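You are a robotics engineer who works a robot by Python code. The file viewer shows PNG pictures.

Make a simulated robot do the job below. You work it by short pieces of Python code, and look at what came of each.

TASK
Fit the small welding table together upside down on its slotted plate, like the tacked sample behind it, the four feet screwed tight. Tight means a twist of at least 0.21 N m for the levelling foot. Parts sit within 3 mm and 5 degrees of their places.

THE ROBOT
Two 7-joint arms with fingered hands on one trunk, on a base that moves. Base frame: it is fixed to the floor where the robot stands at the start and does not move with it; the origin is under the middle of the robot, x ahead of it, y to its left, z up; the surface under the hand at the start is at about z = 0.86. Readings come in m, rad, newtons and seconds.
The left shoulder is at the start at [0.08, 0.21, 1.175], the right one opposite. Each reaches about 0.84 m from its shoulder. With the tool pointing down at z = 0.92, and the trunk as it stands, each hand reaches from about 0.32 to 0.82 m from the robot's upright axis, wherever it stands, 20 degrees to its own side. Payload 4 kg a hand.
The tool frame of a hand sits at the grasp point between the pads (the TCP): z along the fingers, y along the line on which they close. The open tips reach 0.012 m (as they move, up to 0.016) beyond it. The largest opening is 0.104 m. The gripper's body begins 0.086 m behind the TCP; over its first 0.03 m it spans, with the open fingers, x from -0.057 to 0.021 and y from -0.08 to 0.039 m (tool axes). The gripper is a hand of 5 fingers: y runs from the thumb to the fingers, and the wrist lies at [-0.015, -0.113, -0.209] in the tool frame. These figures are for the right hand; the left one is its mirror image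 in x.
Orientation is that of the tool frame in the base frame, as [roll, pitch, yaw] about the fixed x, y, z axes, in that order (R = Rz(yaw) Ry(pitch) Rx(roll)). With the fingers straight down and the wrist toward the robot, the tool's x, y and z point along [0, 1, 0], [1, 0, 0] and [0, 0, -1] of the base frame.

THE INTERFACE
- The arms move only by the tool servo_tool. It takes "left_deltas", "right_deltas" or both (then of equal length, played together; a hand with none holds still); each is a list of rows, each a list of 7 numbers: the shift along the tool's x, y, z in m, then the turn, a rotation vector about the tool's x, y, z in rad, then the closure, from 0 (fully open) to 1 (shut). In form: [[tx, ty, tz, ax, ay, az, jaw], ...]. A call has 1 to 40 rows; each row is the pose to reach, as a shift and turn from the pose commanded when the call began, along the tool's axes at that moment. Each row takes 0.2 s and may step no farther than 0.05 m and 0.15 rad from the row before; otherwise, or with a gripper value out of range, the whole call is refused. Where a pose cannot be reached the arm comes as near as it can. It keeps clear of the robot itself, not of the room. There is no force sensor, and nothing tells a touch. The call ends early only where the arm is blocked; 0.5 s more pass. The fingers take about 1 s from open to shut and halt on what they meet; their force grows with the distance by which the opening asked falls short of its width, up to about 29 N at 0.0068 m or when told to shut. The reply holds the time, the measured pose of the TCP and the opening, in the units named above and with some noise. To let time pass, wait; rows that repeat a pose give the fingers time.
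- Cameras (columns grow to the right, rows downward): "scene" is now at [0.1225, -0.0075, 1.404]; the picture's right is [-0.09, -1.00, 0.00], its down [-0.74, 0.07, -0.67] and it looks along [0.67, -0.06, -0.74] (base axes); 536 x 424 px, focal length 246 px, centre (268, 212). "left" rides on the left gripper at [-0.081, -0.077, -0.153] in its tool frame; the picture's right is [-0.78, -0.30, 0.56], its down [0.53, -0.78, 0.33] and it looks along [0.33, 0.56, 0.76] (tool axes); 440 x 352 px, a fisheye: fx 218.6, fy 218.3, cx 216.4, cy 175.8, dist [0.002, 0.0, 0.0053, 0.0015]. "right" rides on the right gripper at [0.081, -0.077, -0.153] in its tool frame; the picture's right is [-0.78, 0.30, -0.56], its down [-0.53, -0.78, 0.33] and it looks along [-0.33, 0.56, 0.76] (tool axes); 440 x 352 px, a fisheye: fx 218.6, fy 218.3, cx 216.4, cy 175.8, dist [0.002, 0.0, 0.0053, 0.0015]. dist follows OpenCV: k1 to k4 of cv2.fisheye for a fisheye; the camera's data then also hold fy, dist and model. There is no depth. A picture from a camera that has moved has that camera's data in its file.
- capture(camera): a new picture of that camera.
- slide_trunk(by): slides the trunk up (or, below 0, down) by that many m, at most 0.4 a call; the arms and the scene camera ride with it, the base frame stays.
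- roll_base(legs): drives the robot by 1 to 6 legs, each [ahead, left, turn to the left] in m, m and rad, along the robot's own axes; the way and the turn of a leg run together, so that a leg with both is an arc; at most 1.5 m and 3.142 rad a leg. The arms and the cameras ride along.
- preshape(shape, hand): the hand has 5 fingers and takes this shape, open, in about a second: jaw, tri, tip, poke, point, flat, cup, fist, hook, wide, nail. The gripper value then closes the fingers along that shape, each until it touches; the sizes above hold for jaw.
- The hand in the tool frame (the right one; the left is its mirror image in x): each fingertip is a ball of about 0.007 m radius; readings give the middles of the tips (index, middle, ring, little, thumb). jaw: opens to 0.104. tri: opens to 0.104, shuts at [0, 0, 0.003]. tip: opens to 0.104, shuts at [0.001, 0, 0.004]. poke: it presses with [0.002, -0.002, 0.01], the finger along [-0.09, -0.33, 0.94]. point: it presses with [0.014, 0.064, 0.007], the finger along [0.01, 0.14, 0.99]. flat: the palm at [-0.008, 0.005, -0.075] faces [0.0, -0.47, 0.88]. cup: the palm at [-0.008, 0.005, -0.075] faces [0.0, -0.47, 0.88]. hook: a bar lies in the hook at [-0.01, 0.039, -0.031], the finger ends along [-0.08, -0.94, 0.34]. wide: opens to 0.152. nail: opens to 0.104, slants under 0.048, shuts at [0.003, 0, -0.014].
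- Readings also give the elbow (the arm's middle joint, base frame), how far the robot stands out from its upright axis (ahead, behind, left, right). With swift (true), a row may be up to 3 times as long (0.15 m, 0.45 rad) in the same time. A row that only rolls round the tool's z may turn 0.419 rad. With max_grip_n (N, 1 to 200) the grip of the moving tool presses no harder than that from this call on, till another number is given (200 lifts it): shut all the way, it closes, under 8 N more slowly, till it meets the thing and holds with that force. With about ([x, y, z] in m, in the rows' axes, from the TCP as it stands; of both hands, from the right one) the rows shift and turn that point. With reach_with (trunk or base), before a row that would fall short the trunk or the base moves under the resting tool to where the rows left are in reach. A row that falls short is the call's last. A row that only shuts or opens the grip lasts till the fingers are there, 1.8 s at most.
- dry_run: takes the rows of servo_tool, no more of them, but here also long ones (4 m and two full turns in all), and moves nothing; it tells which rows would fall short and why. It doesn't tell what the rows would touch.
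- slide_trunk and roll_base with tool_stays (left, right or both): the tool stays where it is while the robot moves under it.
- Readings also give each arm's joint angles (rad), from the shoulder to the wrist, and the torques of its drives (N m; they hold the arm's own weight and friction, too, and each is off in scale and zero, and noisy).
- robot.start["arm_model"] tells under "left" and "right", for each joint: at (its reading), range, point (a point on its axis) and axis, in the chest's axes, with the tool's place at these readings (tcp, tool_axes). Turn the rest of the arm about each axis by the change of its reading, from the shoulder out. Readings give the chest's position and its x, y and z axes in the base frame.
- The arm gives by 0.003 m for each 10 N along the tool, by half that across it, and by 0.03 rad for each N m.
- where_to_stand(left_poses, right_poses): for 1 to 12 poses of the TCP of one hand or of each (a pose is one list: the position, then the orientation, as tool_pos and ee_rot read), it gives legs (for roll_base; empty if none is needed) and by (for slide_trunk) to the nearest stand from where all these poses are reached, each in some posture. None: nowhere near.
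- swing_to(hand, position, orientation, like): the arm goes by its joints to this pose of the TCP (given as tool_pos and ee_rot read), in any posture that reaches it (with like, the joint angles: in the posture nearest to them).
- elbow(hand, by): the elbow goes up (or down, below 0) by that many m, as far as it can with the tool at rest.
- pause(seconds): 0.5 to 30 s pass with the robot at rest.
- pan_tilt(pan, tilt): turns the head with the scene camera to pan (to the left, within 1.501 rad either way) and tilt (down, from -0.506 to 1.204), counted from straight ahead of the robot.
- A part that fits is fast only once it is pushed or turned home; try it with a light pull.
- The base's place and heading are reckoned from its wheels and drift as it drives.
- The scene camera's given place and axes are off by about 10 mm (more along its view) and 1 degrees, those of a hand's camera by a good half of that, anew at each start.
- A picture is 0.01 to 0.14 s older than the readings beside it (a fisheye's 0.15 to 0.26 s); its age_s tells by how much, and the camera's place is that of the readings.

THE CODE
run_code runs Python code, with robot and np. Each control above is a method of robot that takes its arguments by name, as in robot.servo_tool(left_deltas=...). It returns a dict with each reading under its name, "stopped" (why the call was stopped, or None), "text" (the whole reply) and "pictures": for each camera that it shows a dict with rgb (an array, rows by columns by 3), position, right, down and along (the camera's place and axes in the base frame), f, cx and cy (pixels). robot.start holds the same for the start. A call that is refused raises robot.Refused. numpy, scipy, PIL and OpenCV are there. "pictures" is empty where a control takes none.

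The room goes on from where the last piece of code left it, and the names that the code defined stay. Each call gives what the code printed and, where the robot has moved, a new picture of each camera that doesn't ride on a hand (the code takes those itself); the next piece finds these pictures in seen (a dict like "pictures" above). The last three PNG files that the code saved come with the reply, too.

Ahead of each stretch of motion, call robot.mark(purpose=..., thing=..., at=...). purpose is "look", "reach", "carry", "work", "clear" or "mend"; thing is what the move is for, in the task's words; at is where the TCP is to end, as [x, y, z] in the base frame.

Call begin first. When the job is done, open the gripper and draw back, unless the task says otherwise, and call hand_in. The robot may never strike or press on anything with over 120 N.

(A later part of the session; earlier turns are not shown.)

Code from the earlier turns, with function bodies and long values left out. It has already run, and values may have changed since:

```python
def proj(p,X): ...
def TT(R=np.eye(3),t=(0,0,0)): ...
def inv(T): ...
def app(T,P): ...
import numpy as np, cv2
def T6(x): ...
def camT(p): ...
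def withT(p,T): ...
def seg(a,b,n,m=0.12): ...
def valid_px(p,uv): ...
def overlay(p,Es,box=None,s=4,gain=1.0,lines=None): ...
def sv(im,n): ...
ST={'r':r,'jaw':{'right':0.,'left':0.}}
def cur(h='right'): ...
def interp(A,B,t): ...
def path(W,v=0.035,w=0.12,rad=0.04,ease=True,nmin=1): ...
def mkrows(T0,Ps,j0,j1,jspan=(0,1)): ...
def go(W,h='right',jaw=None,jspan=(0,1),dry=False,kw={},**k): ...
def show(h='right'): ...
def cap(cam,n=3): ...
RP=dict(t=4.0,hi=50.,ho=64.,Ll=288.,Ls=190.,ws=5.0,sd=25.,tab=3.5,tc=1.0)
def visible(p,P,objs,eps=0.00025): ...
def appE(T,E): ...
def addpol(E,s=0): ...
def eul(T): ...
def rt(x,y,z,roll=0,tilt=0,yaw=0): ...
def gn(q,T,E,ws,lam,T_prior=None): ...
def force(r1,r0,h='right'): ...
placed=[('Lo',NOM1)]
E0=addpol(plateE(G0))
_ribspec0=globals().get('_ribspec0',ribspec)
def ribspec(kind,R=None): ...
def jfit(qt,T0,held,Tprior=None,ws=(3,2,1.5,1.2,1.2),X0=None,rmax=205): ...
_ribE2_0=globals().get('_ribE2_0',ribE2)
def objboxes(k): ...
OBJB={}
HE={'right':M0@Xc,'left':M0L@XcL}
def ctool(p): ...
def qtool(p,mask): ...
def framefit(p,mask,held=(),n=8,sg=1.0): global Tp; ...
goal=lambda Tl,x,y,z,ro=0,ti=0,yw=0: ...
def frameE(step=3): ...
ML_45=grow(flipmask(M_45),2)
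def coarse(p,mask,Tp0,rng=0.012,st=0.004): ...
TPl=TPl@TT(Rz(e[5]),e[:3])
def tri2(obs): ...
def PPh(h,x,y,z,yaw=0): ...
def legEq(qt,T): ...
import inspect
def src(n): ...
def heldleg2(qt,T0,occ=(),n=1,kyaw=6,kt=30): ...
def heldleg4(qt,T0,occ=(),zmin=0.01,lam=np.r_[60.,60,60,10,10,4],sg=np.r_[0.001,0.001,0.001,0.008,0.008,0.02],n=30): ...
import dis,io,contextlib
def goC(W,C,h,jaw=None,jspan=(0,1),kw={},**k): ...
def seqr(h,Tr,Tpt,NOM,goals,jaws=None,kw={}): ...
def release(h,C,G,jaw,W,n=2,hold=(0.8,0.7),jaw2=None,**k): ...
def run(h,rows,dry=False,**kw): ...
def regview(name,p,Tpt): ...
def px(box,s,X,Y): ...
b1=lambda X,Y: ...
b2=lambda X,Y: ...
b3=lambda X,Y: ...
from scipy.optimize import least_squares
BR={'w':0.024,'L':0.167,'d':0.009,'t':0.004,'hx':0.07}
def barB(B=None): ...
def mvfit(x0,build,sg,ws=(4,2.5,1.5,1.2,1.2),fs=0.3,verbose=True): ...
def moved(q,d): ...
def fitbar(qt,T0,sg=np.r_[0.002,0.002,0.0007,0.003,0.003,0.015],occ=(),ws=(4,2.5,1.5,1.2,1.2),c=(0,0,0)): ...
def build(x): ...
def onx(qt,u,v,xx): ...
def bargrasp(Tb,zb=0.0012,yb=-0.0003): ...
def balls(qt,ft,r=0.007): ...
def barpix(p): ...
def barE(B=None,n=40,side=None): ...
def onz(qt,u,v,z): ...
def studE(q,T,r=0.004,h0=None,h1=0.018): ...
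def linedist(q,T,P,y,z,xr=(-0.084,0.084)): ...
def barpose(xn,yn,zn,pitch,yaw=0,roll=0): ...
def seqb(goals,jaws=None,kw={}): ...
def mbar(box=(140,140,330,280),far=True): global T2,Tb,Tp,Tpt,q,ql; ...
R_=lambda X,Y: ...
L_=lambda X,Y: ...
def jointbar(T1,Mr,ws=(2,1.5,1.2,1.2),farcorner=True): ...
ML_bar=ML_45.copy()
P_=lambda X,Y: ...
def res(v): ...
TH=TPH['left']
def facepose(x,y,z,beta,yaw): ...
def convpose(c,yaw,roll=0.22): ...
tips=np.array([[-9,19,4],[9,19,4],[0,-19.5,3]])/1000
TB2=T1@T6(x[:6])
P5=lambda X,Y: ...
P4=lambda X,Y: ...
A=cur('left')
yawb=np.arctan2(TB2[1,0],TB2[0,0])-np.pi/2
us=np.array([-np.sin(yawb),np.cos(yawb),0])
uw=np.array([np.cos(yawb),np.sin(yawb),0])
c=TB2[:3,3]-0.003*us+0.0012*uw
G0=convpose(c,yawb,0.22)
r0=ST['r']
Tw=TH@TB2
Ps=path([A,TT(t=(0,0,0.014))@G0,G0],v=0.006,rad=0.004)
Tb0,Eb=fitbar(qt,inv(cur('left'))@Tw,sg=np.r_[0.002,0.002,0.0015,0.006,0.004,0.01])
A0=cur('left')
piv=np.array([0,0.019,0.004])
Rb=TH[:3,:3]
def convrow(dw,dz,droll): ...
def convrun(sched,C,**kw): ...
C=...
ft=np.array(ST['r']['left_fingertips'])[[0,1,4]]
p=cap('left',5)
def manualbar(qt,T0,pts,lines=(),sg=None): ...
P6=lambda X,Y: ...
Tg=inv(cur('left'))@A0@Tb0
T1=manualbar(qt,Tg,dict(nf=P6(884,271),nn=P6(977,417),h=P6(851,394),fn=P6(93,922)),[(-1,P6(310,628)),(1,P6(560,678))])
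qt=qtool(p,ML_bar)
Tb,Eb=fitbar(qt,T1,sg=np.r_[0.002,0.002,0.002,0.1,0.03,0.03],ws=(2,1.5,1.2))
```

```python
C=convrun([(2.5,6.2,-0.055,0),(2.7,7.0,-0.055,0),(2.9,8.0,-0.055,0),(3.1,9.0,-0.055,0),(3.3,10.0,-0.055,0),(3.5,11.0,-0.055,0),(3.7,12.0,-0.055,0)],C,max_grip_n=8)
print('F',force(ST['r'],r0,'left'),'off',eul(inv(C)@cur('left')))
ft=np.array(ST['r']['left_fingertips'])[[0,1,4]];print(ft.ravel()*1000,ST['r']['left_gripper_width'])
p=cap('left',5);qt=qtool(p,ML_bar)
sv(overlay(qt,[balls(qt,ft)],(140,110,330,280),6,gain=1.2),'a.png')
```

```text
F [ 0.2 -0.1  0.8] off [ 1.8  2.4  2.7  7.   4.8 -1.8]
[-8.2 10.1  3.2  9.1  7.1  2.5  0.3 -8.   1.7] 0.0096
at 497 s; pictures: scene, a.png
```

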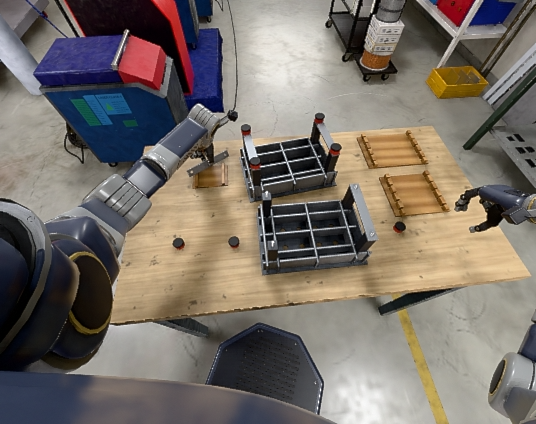

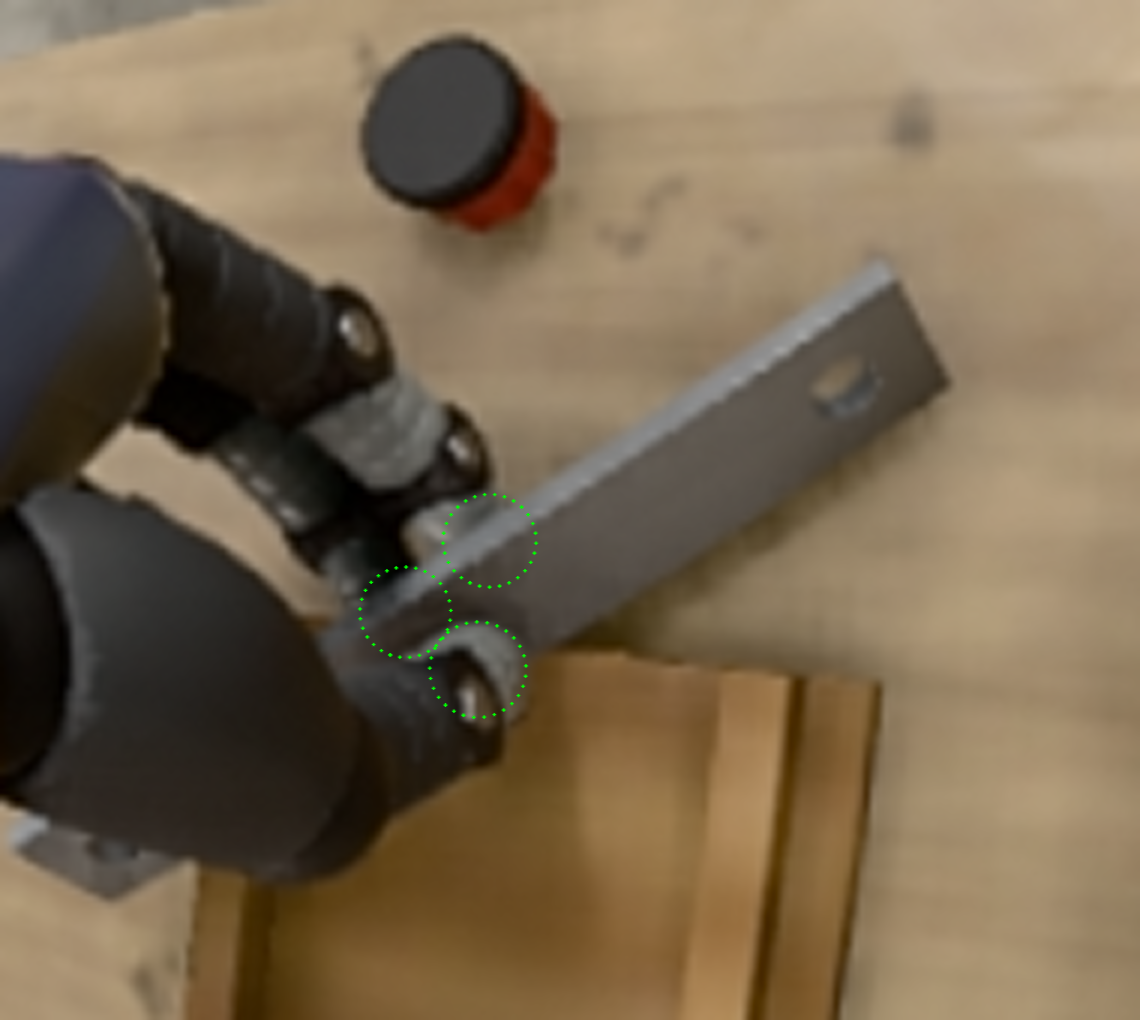

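```python
A=cur('left')
robot.mark(purpose='carry',thing='bar',at=list(PPh('left',0,0.12,0.131,0)[:3,3]))
Ps=[TT(t=(0,0,z))@A for z in (0.002,0.006,0.012,0.018,0.021)]
run('left',mkrows(A,Ps,1,1),max_grip_n=12)
ft=np.array(ST['r']['left_fingertips'])[[0,1,4]];print(ft.ravel()*1000,ST['r']['left_gripper_width'])
p=cap('left',5);qt=qtool(p,ML_bar)
sv(overlay(qt,[balls(qt,ft)],(130,110,320,280),6,gain=1.4),'a.png')
```

```text
[-9.5  8.7  3.7  9.   7.2  3.2  0.8 -7.8  2.1] 0.0049
at 498 s; pictures: scene, a.png
```

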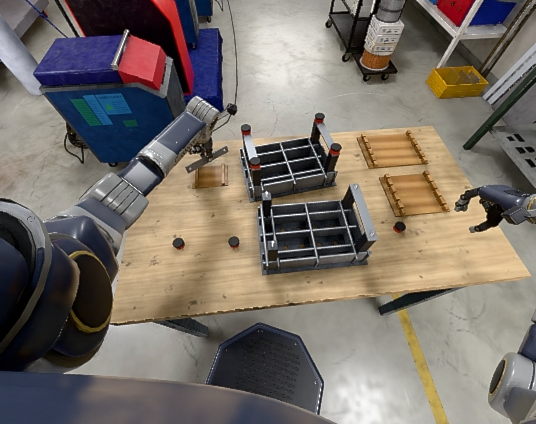

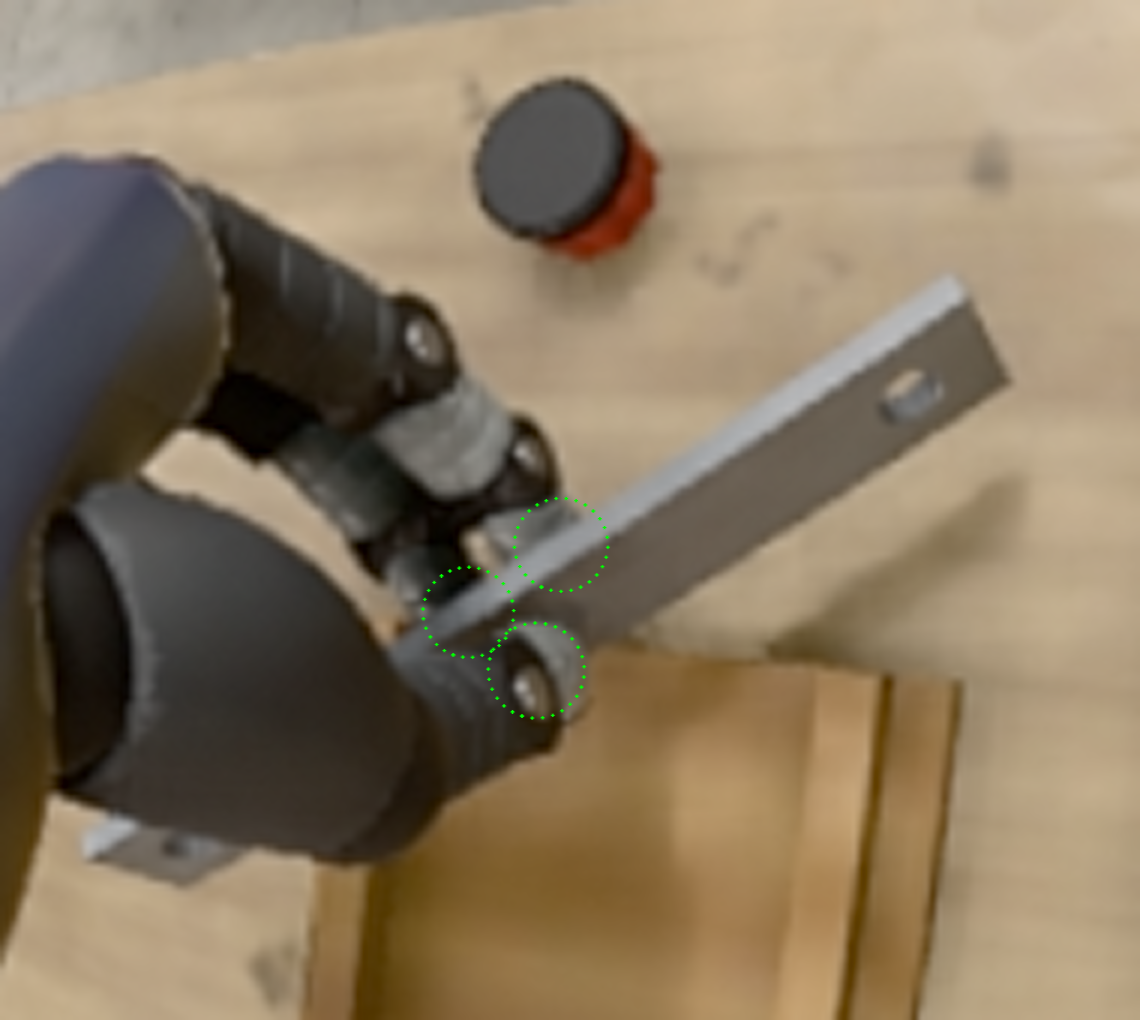

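```python
BR['t']=0.004;OBJB['B']=barB()
P6=lambda X,Y:px((130,110),6,X,Y)
Tg=Tb@rt(0,0,0,-1.05,0,0)
T1=manualbar(qt,Tg,dict(nf=P6(967,297),nn=P6(1013,382),h=P6(912,394),fn=P6(183,884),ff=P6(90,858)),[(-1,P6(560,567)),(1,P6(640,622))])
print(eul(T1),T1[:3,:3].round(2))
ML_face=ML_45.copy()
mk=np.zeros(ML_45.shape,np.uint8)
cv2.fillPoly(mk,[np.array([P6(370,650),P6(470,580),P6(470,500),P6(600,490),P6(600,720),P6(440,830),P6(330,875),P6(60,800),P6(60,600)]).round().astype(np.int32)],1);ML_face|=mk>0
mk[:]=0;cv2.fillPoly(mk,[np.array([P6(60,822),P6(130,828),P6(250,860),P6(250,920),P6(60,920)]).round().astype(np.int32)],1);ML_face&=~(mk>0)
qt=qtool(p,ML_face)
def facefit(qt,T0,sg=np.r_[0.002,0.002,0.002,0.1,0.03,0.03],ws=(2,1.5,1.2),occ=()):
    a=BR['L']/2;b=BR['w']/2-0.0003;t=BR['t']
    E=np.vstack([e[:,:6] for e in [seg((-a,b,t),(a,b,t),70,0.01),seg((-a,-b,t),(a,-b,t),70,0.01),seg((-a,-b,0),(a,-b,0),70,0.01),seg((a,-b,t),(a,b,t),12,0.12),seg((-a,-b,t),(-a,b,t),8,0.12)]])
    E=E[valid_px(qt,proj(qt,app(T0,E[:,:3])))]
    x,sd=mvfit(np.zeros(6),lambda x:[(qt,appE(T0@T6(x),E))],sg,ws=ws);print('bar moved',(x*1000).round(1),'sd',(sd*1000).round(1));T=T0@T6(x);return T,appE(T,E)
Tb,Eb=facefit(qt,T1)
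print('in tool',(Tb[:3,3]*1000).round(1),Tb[:3,:3].round(3));print('tips in bar frame',(app(inv(Tb),ft)*1000).round(1))
sv(overlay(qt,[Eb,appE(Tb,barE()[-28:])],(130,110,320,280),6,gain=1.4),'a.png')
```

```text
manual [ 0.4 -0.  -0.3 -0.1 -0.1  0.2  0.7  0.2 -0.6 -0.2 -0.  -0.1] [ -0.1  -1.3  -1.8 -14.    2.9  38.1]
[    5.1     2.7     5.9  1447.2  2483.3 -2530.1] [[ 1.    0.07 -0.05]
 [-0.04 -0.1  -0.99]
 [-0.08  0.99 -0.1 ]]
113 pts 0.15 px
bar moved [ 0.1 -0.9  0.9 10.6  2.5  8. ] sd [ 0.2  0.8  0.5  5.9  6.5 10. ]
in tool [5.1 1.9 4.9] [[ 0.997  0.062 -0.048]
 [-0.041 -0.111 -0.993]
 [-0.067  0.992 -0.108]]
tips in bar frame [[-14.8  -2.8  -5.9]
 [  3.8  -2.   -5.3]
 [ -3.7  -2.   10.1]]
at 498 s; pictures: a.png
```

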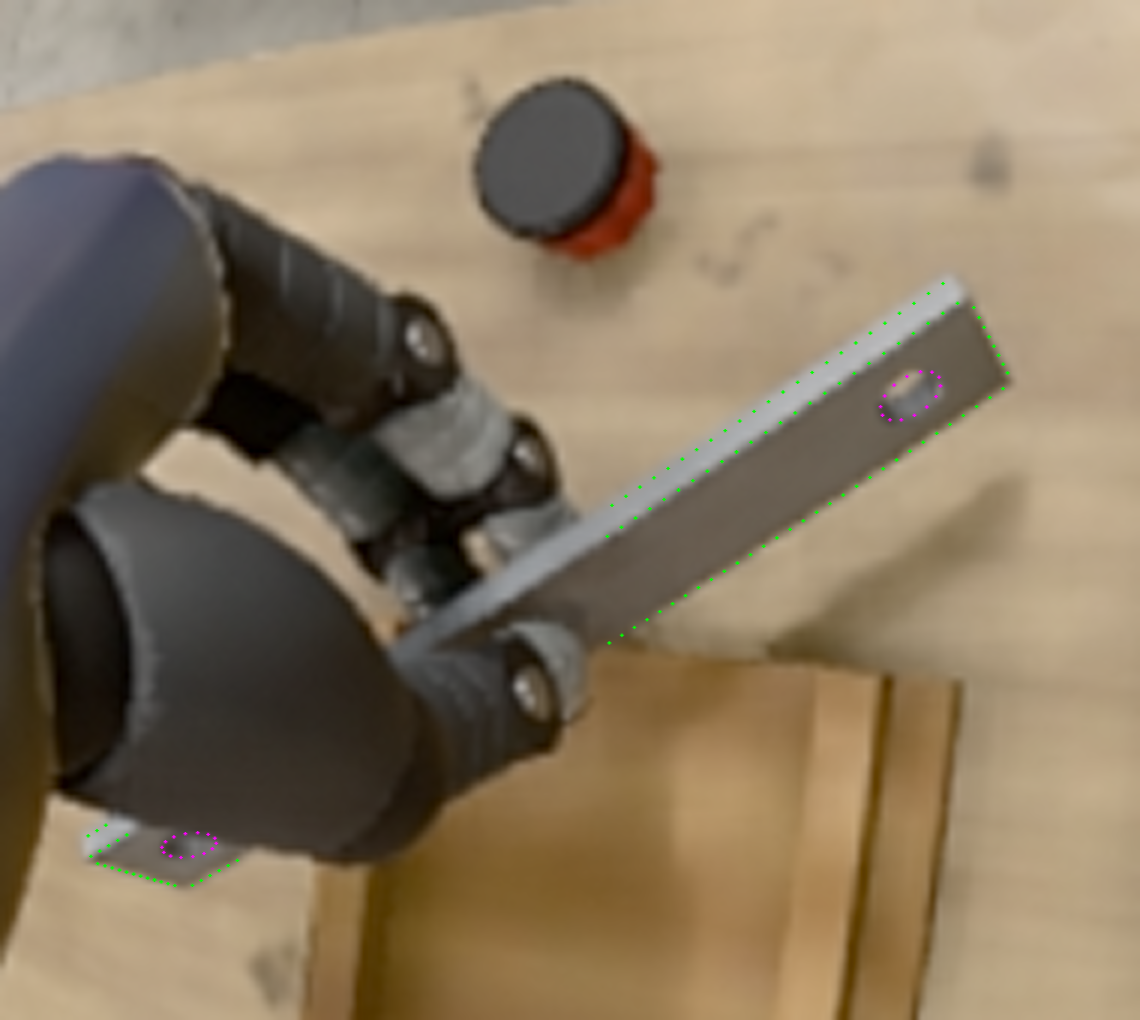

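```python
NOM=rt(0,0.12,0.129,0,0,np.pi)
Tp=TPl@rt(-0.002,-0.002,-0.006)
A=cur('left');G=goal(Tb,0,0,0.037)
M1=TT(t=(0,0,0.07))@interp(A,G,0.06);M1[:3,3]=app(TH,np.array([0.29,0.305,0.11]))
M2=interp(A,G,0.55);M2[:3,3]=app(TH,np.array([0.14,0.30,0.19]))
M3=interp(A,G,0.93);M3[:3,3]=app(TH,np.array([0.005,0.20,0.19]))
W=[M1,M2,M3,G];print(eul(inv(TH)@G))
print(go(W,'left',dry=True,v=0.028,w=0.1,rad=0.05)[:30],len(path([A]+W,v=0.028,w=0.1,rad=0.05)))
print(robot.dry_run(left_deltas=mkrows(A,W+[goal(Tb,0,0,0)],1,1))['text'][:200])
```

```text
[    7.8   125.5   166.9 -1450.7  2745.4  -333.1]
every row is in reach
left fin 21
every row is in reach
left fingertips at the last pose, as now bent (base frame): [[0.811, -0.302, 0.985], [0.829, -0.304, 0.986], [0.838, -0.373, 1.004], [0.849, -0.379, 1.004], [0.82, -0.303, 1.0]]
at 498 s; pictures: scene
```

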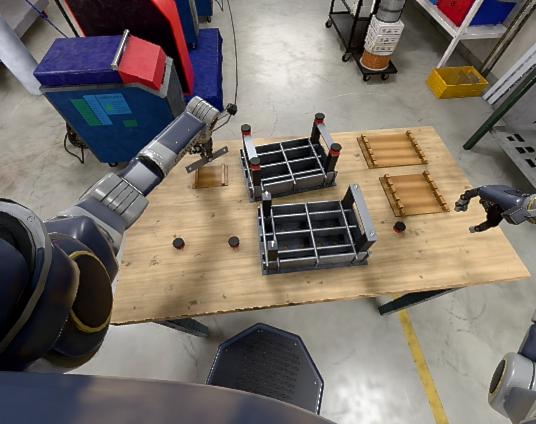

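```python
G=goal(Tb,0,0,0.043);W=[M1,M2,M3,G]
go(W,'left',v=0.026,w=0.1,rad=0.05)
show('left');ft=np.array(ST['r']['left_fingertips'])[[0,1,4]];print(ft.ravel()*1000)
p=cap('left',5);qt=qtool(p,ML_face);T0=inv(ctool(p))@Tp
sv(overlay(qt,[appE(Tb,barE()),appE(T0,frameE(2))],(110,60,400,320),4,gain=1.2),'a.png')
sv(cv2.resize(p['rgb'],None,fx=2.5,fy=2.5,interpolation=cv2.INTER_CUBIC),'b.png')
```

```text
off target (tool axes) [ 0.0023  0.0002 -0.0012  0.0054  0.0019  0.0037]
left P: [  0.3 124.  168.4] rpy [-26.8   83.38  66.79] open 4.8 q [ 1.46 -0.18 -1.03  2.05  0.7  -1.83  1.79] tau [ 0.8  1.  -0.5  5.8  1.2  0.2  0.1] elbow [-0.3   0.29  0.17] t 503.1
[-9.2  8.9  3.1 10.1  5.8  1.7  0.8 -7.8  2.1]
Traceback (most recent call last):
  File "code284", line 5, in <module>
    sv(overlay(qt,[appE(Tb,barE()),appE(T0,frameE(2))],(110,60,400,320),4,gain=1.2),'a.png')
                                           ~~~~~~^^^
  File "code190", line 3, in frameE
    return np.vstack([addpol(E0)[::step]]+[appE(T,addpol(_ribE2_0(k)[:,:6])[np.abs(_ribE2_0(k)[:,2]-ribspec(k)[1])<1e-6][::step]) for k,T in placed if k[0] in 'LS']+[appE(T,legE()[::2]) for k,T in placed if k=='G'])
                                                         ~~~~~~~~^^^
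  File "code64", line 5, in ribE2
    E=_r2(kind,R);b=(E[:,2]<=0)&(np.abs(E[:,4])>0.9);E[b,2]+=np.where(E[b,2]<0,0.0002,0.0008);return E
  File "code116", line 4, in ribspec
    R_,H,L,sl,tabs=_ribspec0(kind,R)
                   ~~~~~~~~~^^^^^^^^
AttributeError: 'numpy.ndarray' object has no attribute 'items'. Did you mean: 'item'?
at 503 s; pictures: scene
```

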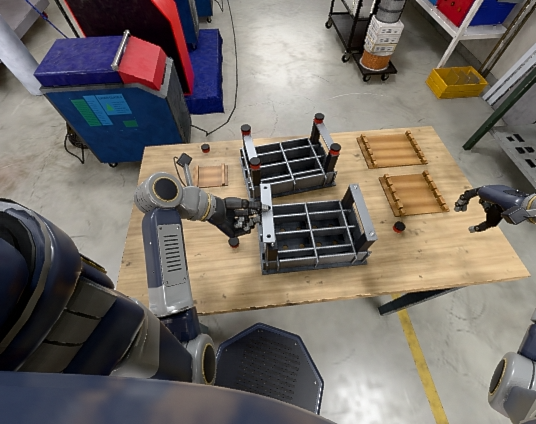

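```python
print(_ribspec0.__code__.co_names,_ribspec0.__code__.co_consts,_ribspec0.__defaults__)
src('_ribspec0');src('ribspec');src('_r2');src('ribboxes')
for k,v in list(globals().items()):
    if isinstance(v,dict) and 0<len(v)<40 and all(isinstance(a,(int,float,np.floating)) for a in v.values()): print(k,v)
import gc
for o in gc.get_objects():
    if isinstance(o,dict) and 5<len(o)<40 and all(isinstance(a,(float,np.floating)) for a in o.values()): print('gc',o)
```

```text
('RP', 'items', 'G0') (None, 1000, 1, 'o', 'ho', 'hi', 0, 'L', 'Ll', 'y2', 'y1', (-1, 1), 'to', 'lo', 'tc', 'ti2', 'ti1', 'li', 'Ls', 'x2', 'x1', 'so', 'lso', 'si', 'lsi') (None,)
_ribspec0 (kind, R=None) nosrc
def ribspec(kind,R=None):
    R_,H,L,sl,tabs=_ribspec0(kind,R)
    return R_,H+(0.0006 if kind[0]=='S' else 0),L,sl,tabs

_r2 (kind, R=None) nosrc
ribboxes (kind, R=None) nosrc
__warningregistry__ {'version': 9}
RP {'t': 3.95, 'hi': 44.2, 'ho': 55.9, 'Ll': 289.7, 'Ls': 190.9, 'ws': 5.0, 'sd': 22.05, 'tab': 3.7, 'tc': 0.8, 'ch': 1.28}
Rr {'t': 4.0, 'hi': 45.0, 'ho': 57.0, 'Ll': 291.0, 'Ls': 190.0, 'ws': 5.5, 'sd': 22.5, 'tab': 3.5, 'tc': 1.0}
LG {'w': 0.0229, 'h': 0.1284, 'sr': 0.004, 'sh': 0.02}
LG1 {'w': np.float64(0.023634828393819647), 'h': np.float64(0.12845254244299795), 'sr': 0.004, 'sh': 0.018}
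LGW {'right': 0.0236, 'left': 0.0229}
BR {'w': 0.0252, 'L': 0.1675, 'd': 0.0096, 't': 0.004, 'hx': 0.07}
at 503 s; pictures: none, as the robot has not moved
```

```python
Gconv=G0.copy()
def scan(o,nm,d=0):
    if d>3: return
    if isinstance(o,dict):
        if 'y1' in o and 'x1' in o: print('FOUND',nm,o);return
        if len(o)<200 and 'rgb' not in o:
            for k,v in list(o.items()): scan(v,nm+'.'+str(k),d+1)
    elif isinstance(o,(list,tuple)) and len(o)<50:
        for i,v in enumerate(o): scan(v,nm+'[%d]'%i,d+1)
    elif inspect.isfunction(o):
        scan(o.__defaults__,nm+'.def',d+1)
        for c in (o.__closure__ or ()): scan(c.cell_contents,nm+'.cl',d+1)
for k,v in list(globals().items()):
    if not k.startswith('__'): scan(v,k)
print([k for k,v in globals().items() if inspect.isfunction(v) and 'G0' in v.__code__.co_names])
dis.dis(_ribspec0)
```

```text
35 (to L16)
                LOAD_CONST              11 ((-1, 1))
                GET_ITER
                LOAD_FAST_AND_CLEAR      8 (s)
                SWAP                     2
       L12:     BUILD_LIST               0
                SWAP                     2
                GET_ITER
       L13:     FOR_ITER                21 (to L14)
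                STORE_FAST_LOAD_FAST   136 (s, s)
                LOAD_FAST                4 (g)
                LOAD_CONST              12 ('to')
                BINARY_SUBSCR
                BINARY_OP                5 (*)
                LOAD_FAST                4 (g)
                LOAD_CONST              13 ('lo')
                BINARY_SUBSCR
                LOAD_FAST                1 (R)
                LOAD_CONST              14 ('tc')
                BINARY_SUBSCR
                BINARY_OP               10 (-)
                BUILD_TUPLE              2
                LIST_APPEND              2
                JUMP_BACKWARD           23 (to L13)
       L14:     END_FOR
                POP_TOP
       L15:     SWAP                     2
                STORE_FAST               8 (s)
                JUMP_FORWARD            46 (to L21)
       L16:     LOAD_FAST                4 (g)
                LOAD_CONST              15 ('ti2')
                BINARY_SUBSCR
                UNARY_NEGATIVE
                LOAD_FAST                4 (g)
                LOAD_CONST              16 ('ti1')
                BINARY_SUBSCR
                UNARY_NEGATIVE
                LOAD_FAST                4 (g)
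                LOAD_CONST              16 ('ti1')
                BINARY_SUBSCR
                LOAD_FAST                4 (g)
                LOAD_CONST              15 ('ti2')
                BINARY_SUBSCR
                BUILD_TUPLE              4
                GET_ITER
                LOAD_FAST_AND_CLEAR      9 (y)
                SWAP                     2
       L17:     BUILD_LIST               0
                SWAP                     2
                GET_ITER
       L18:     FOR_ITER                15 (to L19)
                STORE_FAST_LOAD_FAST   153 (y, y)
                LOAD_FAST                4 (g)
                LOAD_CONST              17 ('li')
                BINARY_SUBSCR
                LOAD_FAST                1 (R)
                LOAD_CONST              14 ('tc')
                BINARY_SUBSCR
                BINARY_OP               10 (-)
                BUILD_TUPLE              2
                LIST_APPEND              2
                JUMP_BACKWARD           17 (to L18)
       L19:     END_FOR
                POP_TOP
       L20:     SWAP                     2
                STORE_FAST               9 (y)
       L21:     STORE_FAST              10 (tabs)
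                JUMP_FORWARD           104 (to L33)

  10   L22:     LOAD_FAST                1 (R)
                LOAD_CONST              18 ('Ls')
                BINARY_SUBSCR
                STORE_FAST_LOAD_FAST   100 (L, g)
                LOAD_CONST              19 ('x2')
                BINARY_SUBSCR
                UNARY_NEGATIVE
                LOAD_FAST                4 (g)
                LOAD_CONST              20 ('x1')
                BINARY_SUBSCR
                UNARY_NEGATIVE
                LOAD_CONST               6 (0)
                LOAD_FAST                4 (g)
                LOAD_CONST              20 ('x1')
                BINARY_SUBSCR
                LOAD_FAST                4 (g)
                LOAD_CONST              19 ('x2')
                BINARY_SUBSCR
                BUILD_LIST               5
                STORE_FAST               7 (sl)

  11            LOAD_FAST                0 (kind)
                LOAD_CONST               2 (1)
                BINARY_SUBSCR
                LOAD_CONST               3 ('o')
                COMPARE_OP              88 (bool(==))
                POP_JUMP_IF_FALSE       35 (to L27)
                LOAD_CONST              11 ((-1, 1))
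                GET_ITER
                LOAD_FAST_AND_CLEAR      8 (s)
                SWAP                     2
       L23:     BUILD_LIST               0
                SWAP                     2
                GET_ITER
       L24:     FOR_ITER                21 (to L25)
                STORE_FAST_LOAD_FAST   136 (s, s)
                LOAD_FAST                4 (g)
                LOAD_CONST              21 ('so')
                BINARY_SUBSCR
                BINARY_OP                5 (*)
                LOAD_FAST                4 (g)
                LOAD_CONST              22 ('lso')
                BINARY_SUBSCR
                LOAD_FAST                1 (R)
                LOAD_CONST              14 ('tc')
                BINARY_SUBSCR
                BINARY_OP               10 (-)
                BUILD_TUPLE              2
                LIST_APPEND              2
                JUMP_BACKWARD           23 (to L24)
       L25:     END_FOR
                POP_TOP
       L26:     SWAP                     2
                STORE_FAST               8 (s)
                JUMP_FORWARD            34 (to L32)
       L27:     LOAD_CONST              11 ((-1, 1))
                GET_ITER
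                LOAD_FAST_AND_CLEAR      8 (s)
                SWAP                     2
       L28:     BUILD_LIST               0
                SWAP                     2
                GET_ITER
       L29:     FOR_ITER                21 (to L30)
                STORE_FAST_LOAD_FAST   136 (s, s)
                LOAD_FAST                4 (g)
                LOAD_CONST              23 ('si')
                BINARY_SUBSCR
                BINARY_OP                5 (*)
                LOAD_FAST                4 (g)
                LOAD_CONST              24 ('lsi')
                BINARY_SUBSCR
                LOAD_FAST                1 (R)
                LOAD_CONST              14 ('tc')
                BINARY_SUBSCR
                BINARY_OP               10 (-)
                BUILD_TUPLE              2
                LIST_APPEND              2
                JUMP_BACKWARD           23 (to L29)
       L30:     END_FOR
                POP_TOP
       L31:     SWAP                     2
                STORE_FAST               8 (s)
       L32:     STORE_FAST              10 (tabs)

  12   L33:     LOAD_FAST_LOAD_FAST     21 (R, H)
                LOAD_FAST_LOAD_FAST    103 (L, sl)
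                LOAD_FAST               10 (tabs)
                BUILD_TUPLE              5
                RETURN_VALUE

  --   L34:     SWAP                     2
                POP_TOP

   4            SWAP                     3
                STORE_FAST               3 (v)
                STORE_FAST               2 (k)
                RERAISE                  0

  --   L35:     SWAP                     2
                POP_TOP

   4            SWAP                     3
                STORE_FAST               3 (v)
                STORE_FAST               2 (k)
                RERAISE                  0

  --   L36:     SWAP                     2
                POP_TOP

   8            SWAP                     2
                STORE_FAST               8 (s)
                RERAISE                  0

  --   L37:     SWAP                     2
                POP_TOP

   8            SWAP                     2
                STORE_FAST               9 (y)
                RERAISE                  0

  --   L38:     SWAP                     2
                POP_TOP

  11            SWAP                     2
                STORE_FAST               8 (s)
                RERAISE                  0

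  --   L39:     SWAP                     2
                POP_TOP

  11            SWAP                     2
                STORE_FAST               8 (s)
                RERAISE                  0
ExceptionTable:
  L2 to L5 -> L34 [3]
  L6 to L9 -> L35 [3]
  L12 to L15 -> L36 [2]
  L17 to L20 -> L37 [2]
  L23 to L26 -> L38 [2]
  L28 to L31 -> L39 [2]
at 503 s; pictures: none, as the robot has not moved
```

```python
for k,v in list(globals().items()):
    if not k.startswith('__'): scan(v,k)
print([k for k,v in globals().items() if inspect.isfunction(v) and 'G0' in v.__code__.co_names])
for k,T in placed: print(k,eul(T))
print(E0.shape)
```

```text
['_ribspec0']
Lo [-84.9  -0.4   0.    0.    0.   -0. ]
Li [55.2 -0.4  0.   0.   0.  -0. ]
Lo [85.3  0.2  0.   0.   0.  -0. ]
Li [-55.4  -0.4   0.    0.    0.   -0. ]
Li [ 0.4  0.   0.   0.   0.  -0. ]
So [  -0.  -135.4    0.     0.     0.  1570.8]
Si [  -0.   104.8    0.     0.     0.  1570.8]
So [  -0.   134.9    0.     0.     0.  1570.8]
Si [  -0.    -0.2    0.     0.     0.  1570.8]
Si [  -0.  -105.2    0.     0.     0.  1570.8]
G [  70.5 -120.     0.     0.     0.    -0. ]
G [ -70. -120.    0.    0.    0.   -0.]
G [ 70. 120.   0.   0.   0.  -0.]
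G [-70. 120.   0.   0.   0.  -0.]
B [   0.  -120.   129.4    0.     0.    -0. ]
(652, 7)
at 503 s; pictures: none, as the robot has not moved
```

```python
P=E0[:,:3]*1000;D=E0[:,3:6]
def ends(sel,ax): return np.unique(P[sel][:,ax].round(1))
ex=np.abs(D[:,0])>0.99;ey=np.abs(D[:,1])>0.99
e1=ends(ex&(np.abs(np.abs(P[:,0])-85)<3)&(np.abs(P[:,1])<130),1);e2=ends(ex&(np.abs(np.abs(P[:,0])-55)<2)&(np.abs(P[:,1])<130),1)
e3=ends(ey&(np.abs(np.abs(P[:,1])-135)<3)&(np.abs(P[:,0])<80),0);e4=ends(ey&(np.abs(np.abs(P[:,1])-105)<2)&(np.abs(P[:,0])<80),0)
print(e1,e2,e3,e4)
```

```text
[-70.4 -33.6  33.6  70.4] [-88.4 -71.6 -33.4 -16.6  16.6  33.4  71.6  88.4] [-40.9 -14.1  14.1  40.9] [-77.4 -62.6  62.6  77.4]
at 503 s; pictures: none, as the robot has not moved
```

```python
G0=dict(x1=55.2,x2=85.1,y1=105.,y2=135.1,to=52.,lo=36.8,ti1=25.,ti2=80.,li=16.8,so=27.5,lso=26.8,si=70.,lsi=14.8)
print(ribspec('Lo'));print(ribspec('Si'))
PROT=dict(G0=dict(G0),RP=dict(RP),E0=E0.copy())
pz=p
Tp=coarse(p,ML_face,Tp,rng=0.004)
qt,Tpt,Ev=framefit(p,ML_face,[(Tb,barB())])
Tbn,Eb=facefit(qt,Tb,sg=np.r_[0.001,0.0015,0.001,0.1,0.03,0.04],ws=(4,2.5,1.5,1.2))
print('bar vs place',eul(inv(Tpt@NOM)@Tbn))
Ls=[T for k,T in placed if k=='G']
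sv(overlay(qt,[Eb,Ev[::2],np.vstack([studE(qt,Tpt@T) for T in Ls]+[appE(Tpt@T,legEq(qt,Tpt@T)) for T in Ls])],(110,40,400,300),4,gain=1.2),'a.png')
sv(cv2.resize(p['rgb'],None,fx=2.5,fy=2.5,interpolation=cv2.INTER_CUBIC),'b.png')
```

```text
({'t': 0.00395, 'hi': 0.0442, 'ho': 0.0559, 'Ll': 0.2897, 'Ls': 0.19090000000000001, 'ws': 0.005, 'sd': 0.02205, 'tab': 0.0037, 'tc': 0.0008, 'ch': 0.00128}, 0.0559, 0.2897, [-0.1351, -0.105, 0, 0.105, 0.1351], [(-0.052, 0.036), (0.052, 0.036)])
({'t': 0.00395, 'hi': 0.0442, 'ho': 0.0559, 'Ll': 0.2897, 'Ls': 0.19090000000000001, 'ws': 0.005, 'sd': 0.02205, 'tab': 0.0037, 'tc': 0.0008, 'ch': 0.00128}, 0.044800000000000006, 0.19090000000000001, [-0.0851, -0.055200000000000006, 0, 0.055200000000000006, 0.0851], [(-0.07, 0.014), (0.07, 0.014)])
coarse 1032 285 0.41
frame 784 pts 0.28 px [  5.2  -1.8  -2.8  14.6 -19.4  24.5]
70 pts 0.24 px
bar moved [  0.9   0.4  -0.3 -48.8  16.    3.3] sd [ 0.1  0.8  0.5  8.2  6.5 10.6]
bar vs place [  1.7  -3.5  38.2 -31.8   2.4 -22. ]
Traceback (most recent call last):
  File "code289", line 10, in <module>
    sv(overlay(qt,[Eb,Ev[::2],np.vstack([studE(qt,Tpt@T) for T in Ls]+[appE(Tpt@T,legEq(qt,Tpt@T)) for T in Ls])],(110,40,400,300),4,gain=1.2),'a.png')
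                              ~~~~~~~~~^^^^^^^^^^^^^^^^^^^^^^^^^^^^^^^^^^^^^^^^^^^^^^^^^^^^^^^^^^^^^^^^^^^^^^^^^
ValueError: all the input array dimensions except for the concatenation axis must match exactly, but along dimension 1, the array at index 0 has size 6 and the array at index 4 has size 7
at 503 s; pictures: none, as the robot has not moved
```

```python
c6=lambda L:np.vstack([e[:,:6] for e in L])
sv(overlay(qt,[Eb,Ev[::2],c6([studE(qt,Tpt@T) for T in Ls]+[appE(Tpt@T,legEq(qt,Tpt@T)) for T in Ls])],(110,40,400,300),4,gain=1.2),'a.png')
sv(cv2.resize(p['rgb'],None,fx=2.5,fy=2.5,interpolation=cv2.INTER_CUBIC),'b.png')
```

```text
at 503 s; pictures: a.png, b.png
```

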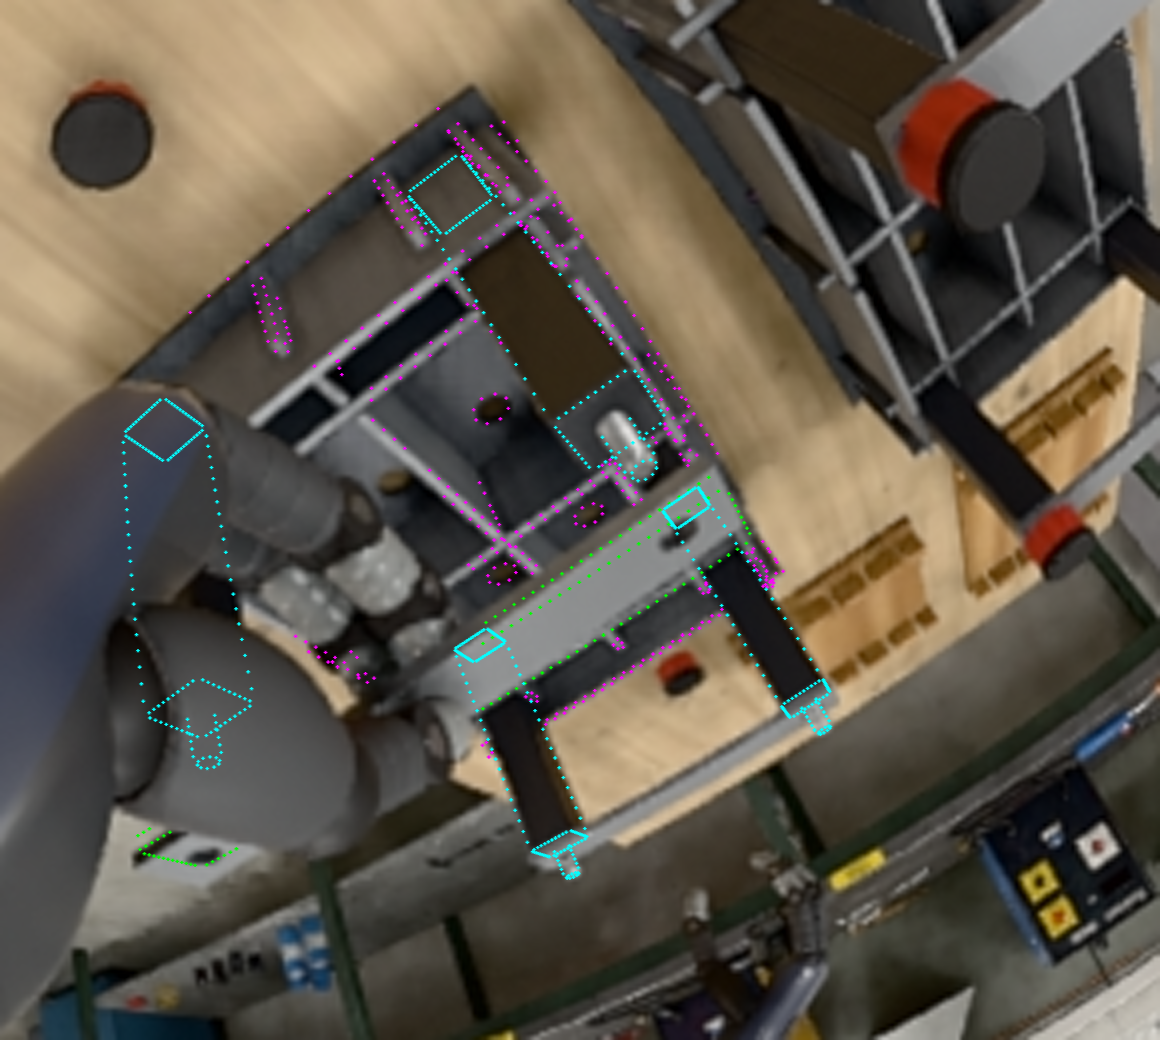

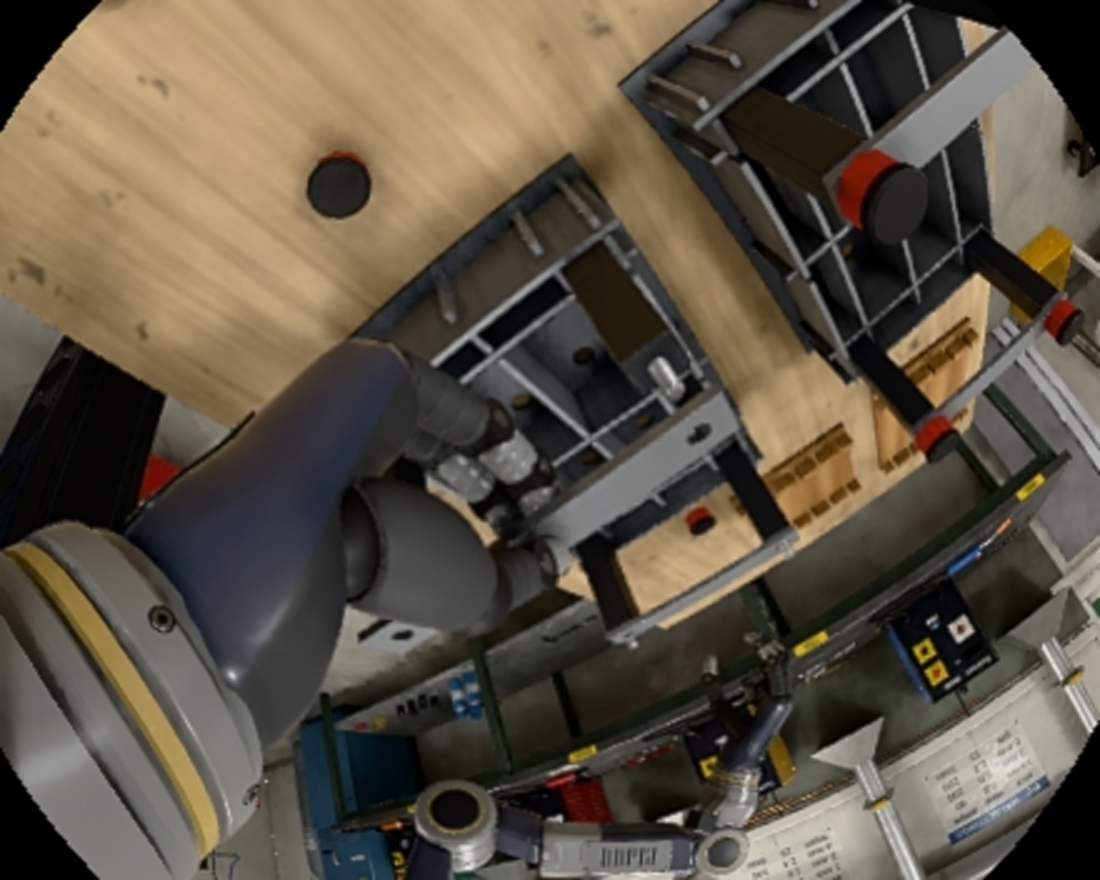

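```python
sv(overlay(qt,[],(225,125,315,215),12,gain=1.5),'a.png')
sv(overlay(qt,[],(135,235,195,275),16,gain=1.3),'b.png')
ps=cap('scene',6);sv(cv2.resize(ps['rgb'][170:290,220:320],None,fx=9,fy=9,interpolation=cv2.INTER_CUBIC),'c.png')
```

```text
at 503 s; pictures: a.png, b.png, c.png
```

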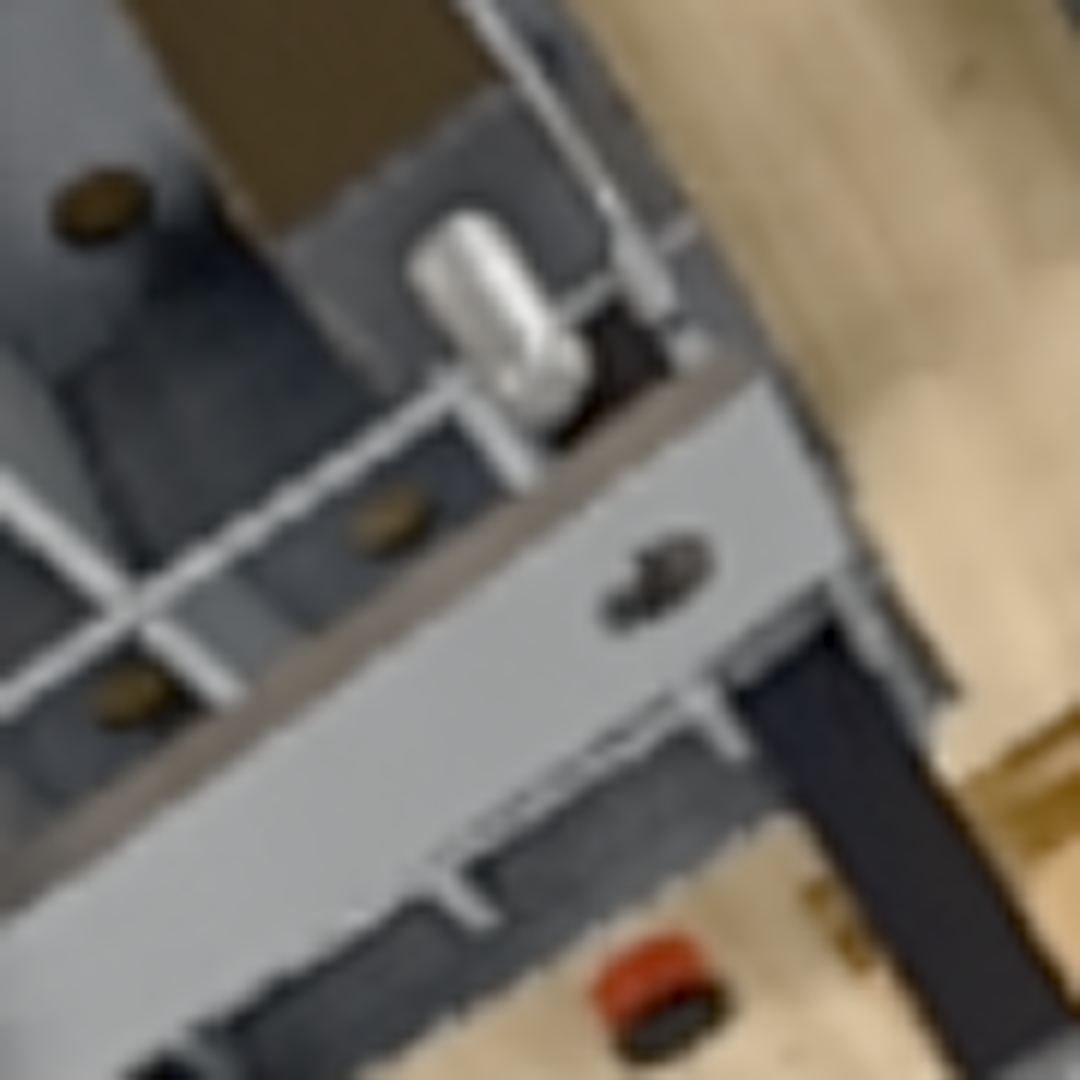

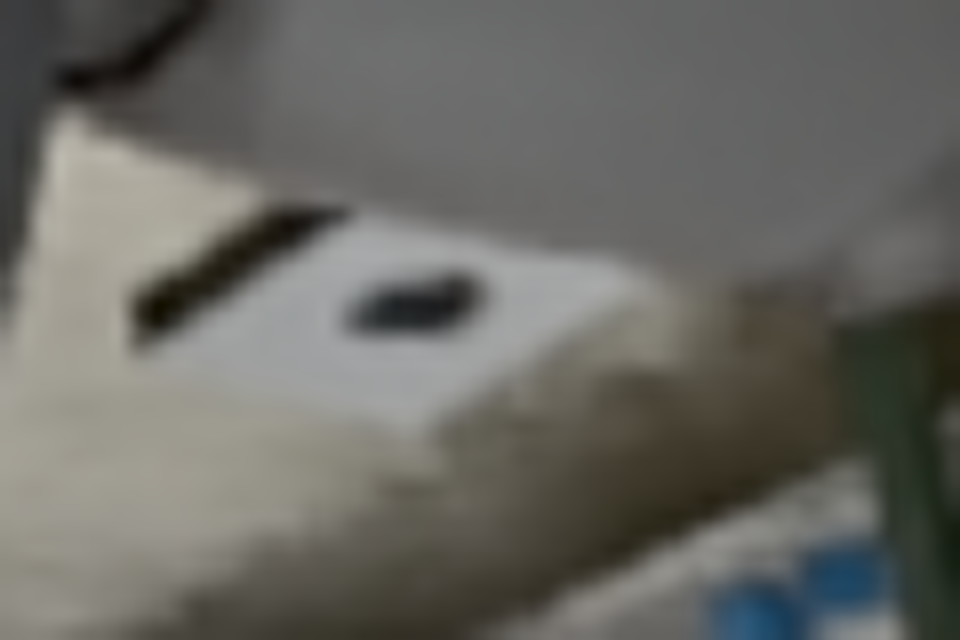

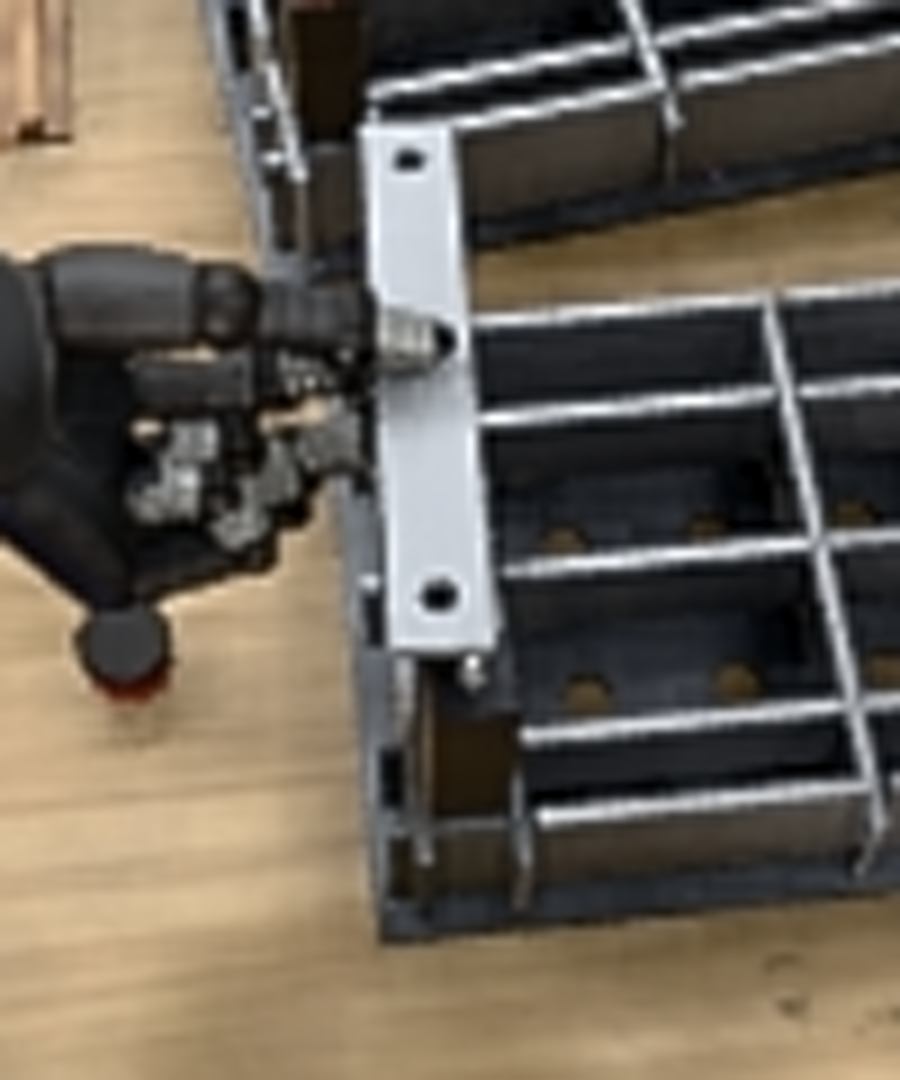

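```python
def scenereg(ps,T0,held=(),mask=None,rng=0.016,st=0.004):
    ps['mask']=np.zeros(ps['rgb'].shape[:2],bool) if mask is None else mask
    E=np.vstack([appE(T,_ribE2_0(k)[np.abs(_ribE2_0(k)[:,2]-ribspec(k)[1])<1e-6][::3]) for k,T in placed if k[0] in 'LS']+[addpol(E0)[::2]])
    E=E[visible(ps,appE(T0,E),[(T0@T,objboxes(k)) for k,T in placed]+list(held))];best=None
    for dx in np.arange(-rng,rng+1e-6,st):
        for dy in np.arange(-rng,rng+1e-6,st):
            c=gn(ps,T0@rt(dx,dy,0),E,(2,1.5,1.2),np.r_[[10.]*3,[30.,30,30]])
            if best is None or c[1]>best[1]:best=c
    c=jfit(ps,best[0],[(best[0]@inv(T0)@T,B) for T,B in held],best[0],ws=(1.5,1.2,1.2),rmax=400);print('scene',c[3],eul(inv(T0)@c[0]));return c[0],c[4]
ms=np.zeros(ps['rgb'].shape[:2],bool);ms[195:235,200:264]=True
TbP=inv(Tpt)@Tbn
Tsc,Evs=scenereg(ps,TPl,[(TPl@TbP,barB())],ms)
qs=withT(ps,inv(Tsc)@camT(ps));ql=withT(p,inv(Tpt)@HE['left'])
sv(overlay(qs,[appE(inv(Tsc),Evs)[::2],appE(TbP,barE()),c6([studE(qs,T) for T in Ls]+[appE(T,legEq(qs,T)) for T in Ls])],(240,170,390,285),8,gain=1.2),'a.png')
```

```text
scene 1893 pts 0.29 px [ 4.6  2.5 11.6  2.9 -7.2 16.1]
at 503 s; pictures: a.png
```

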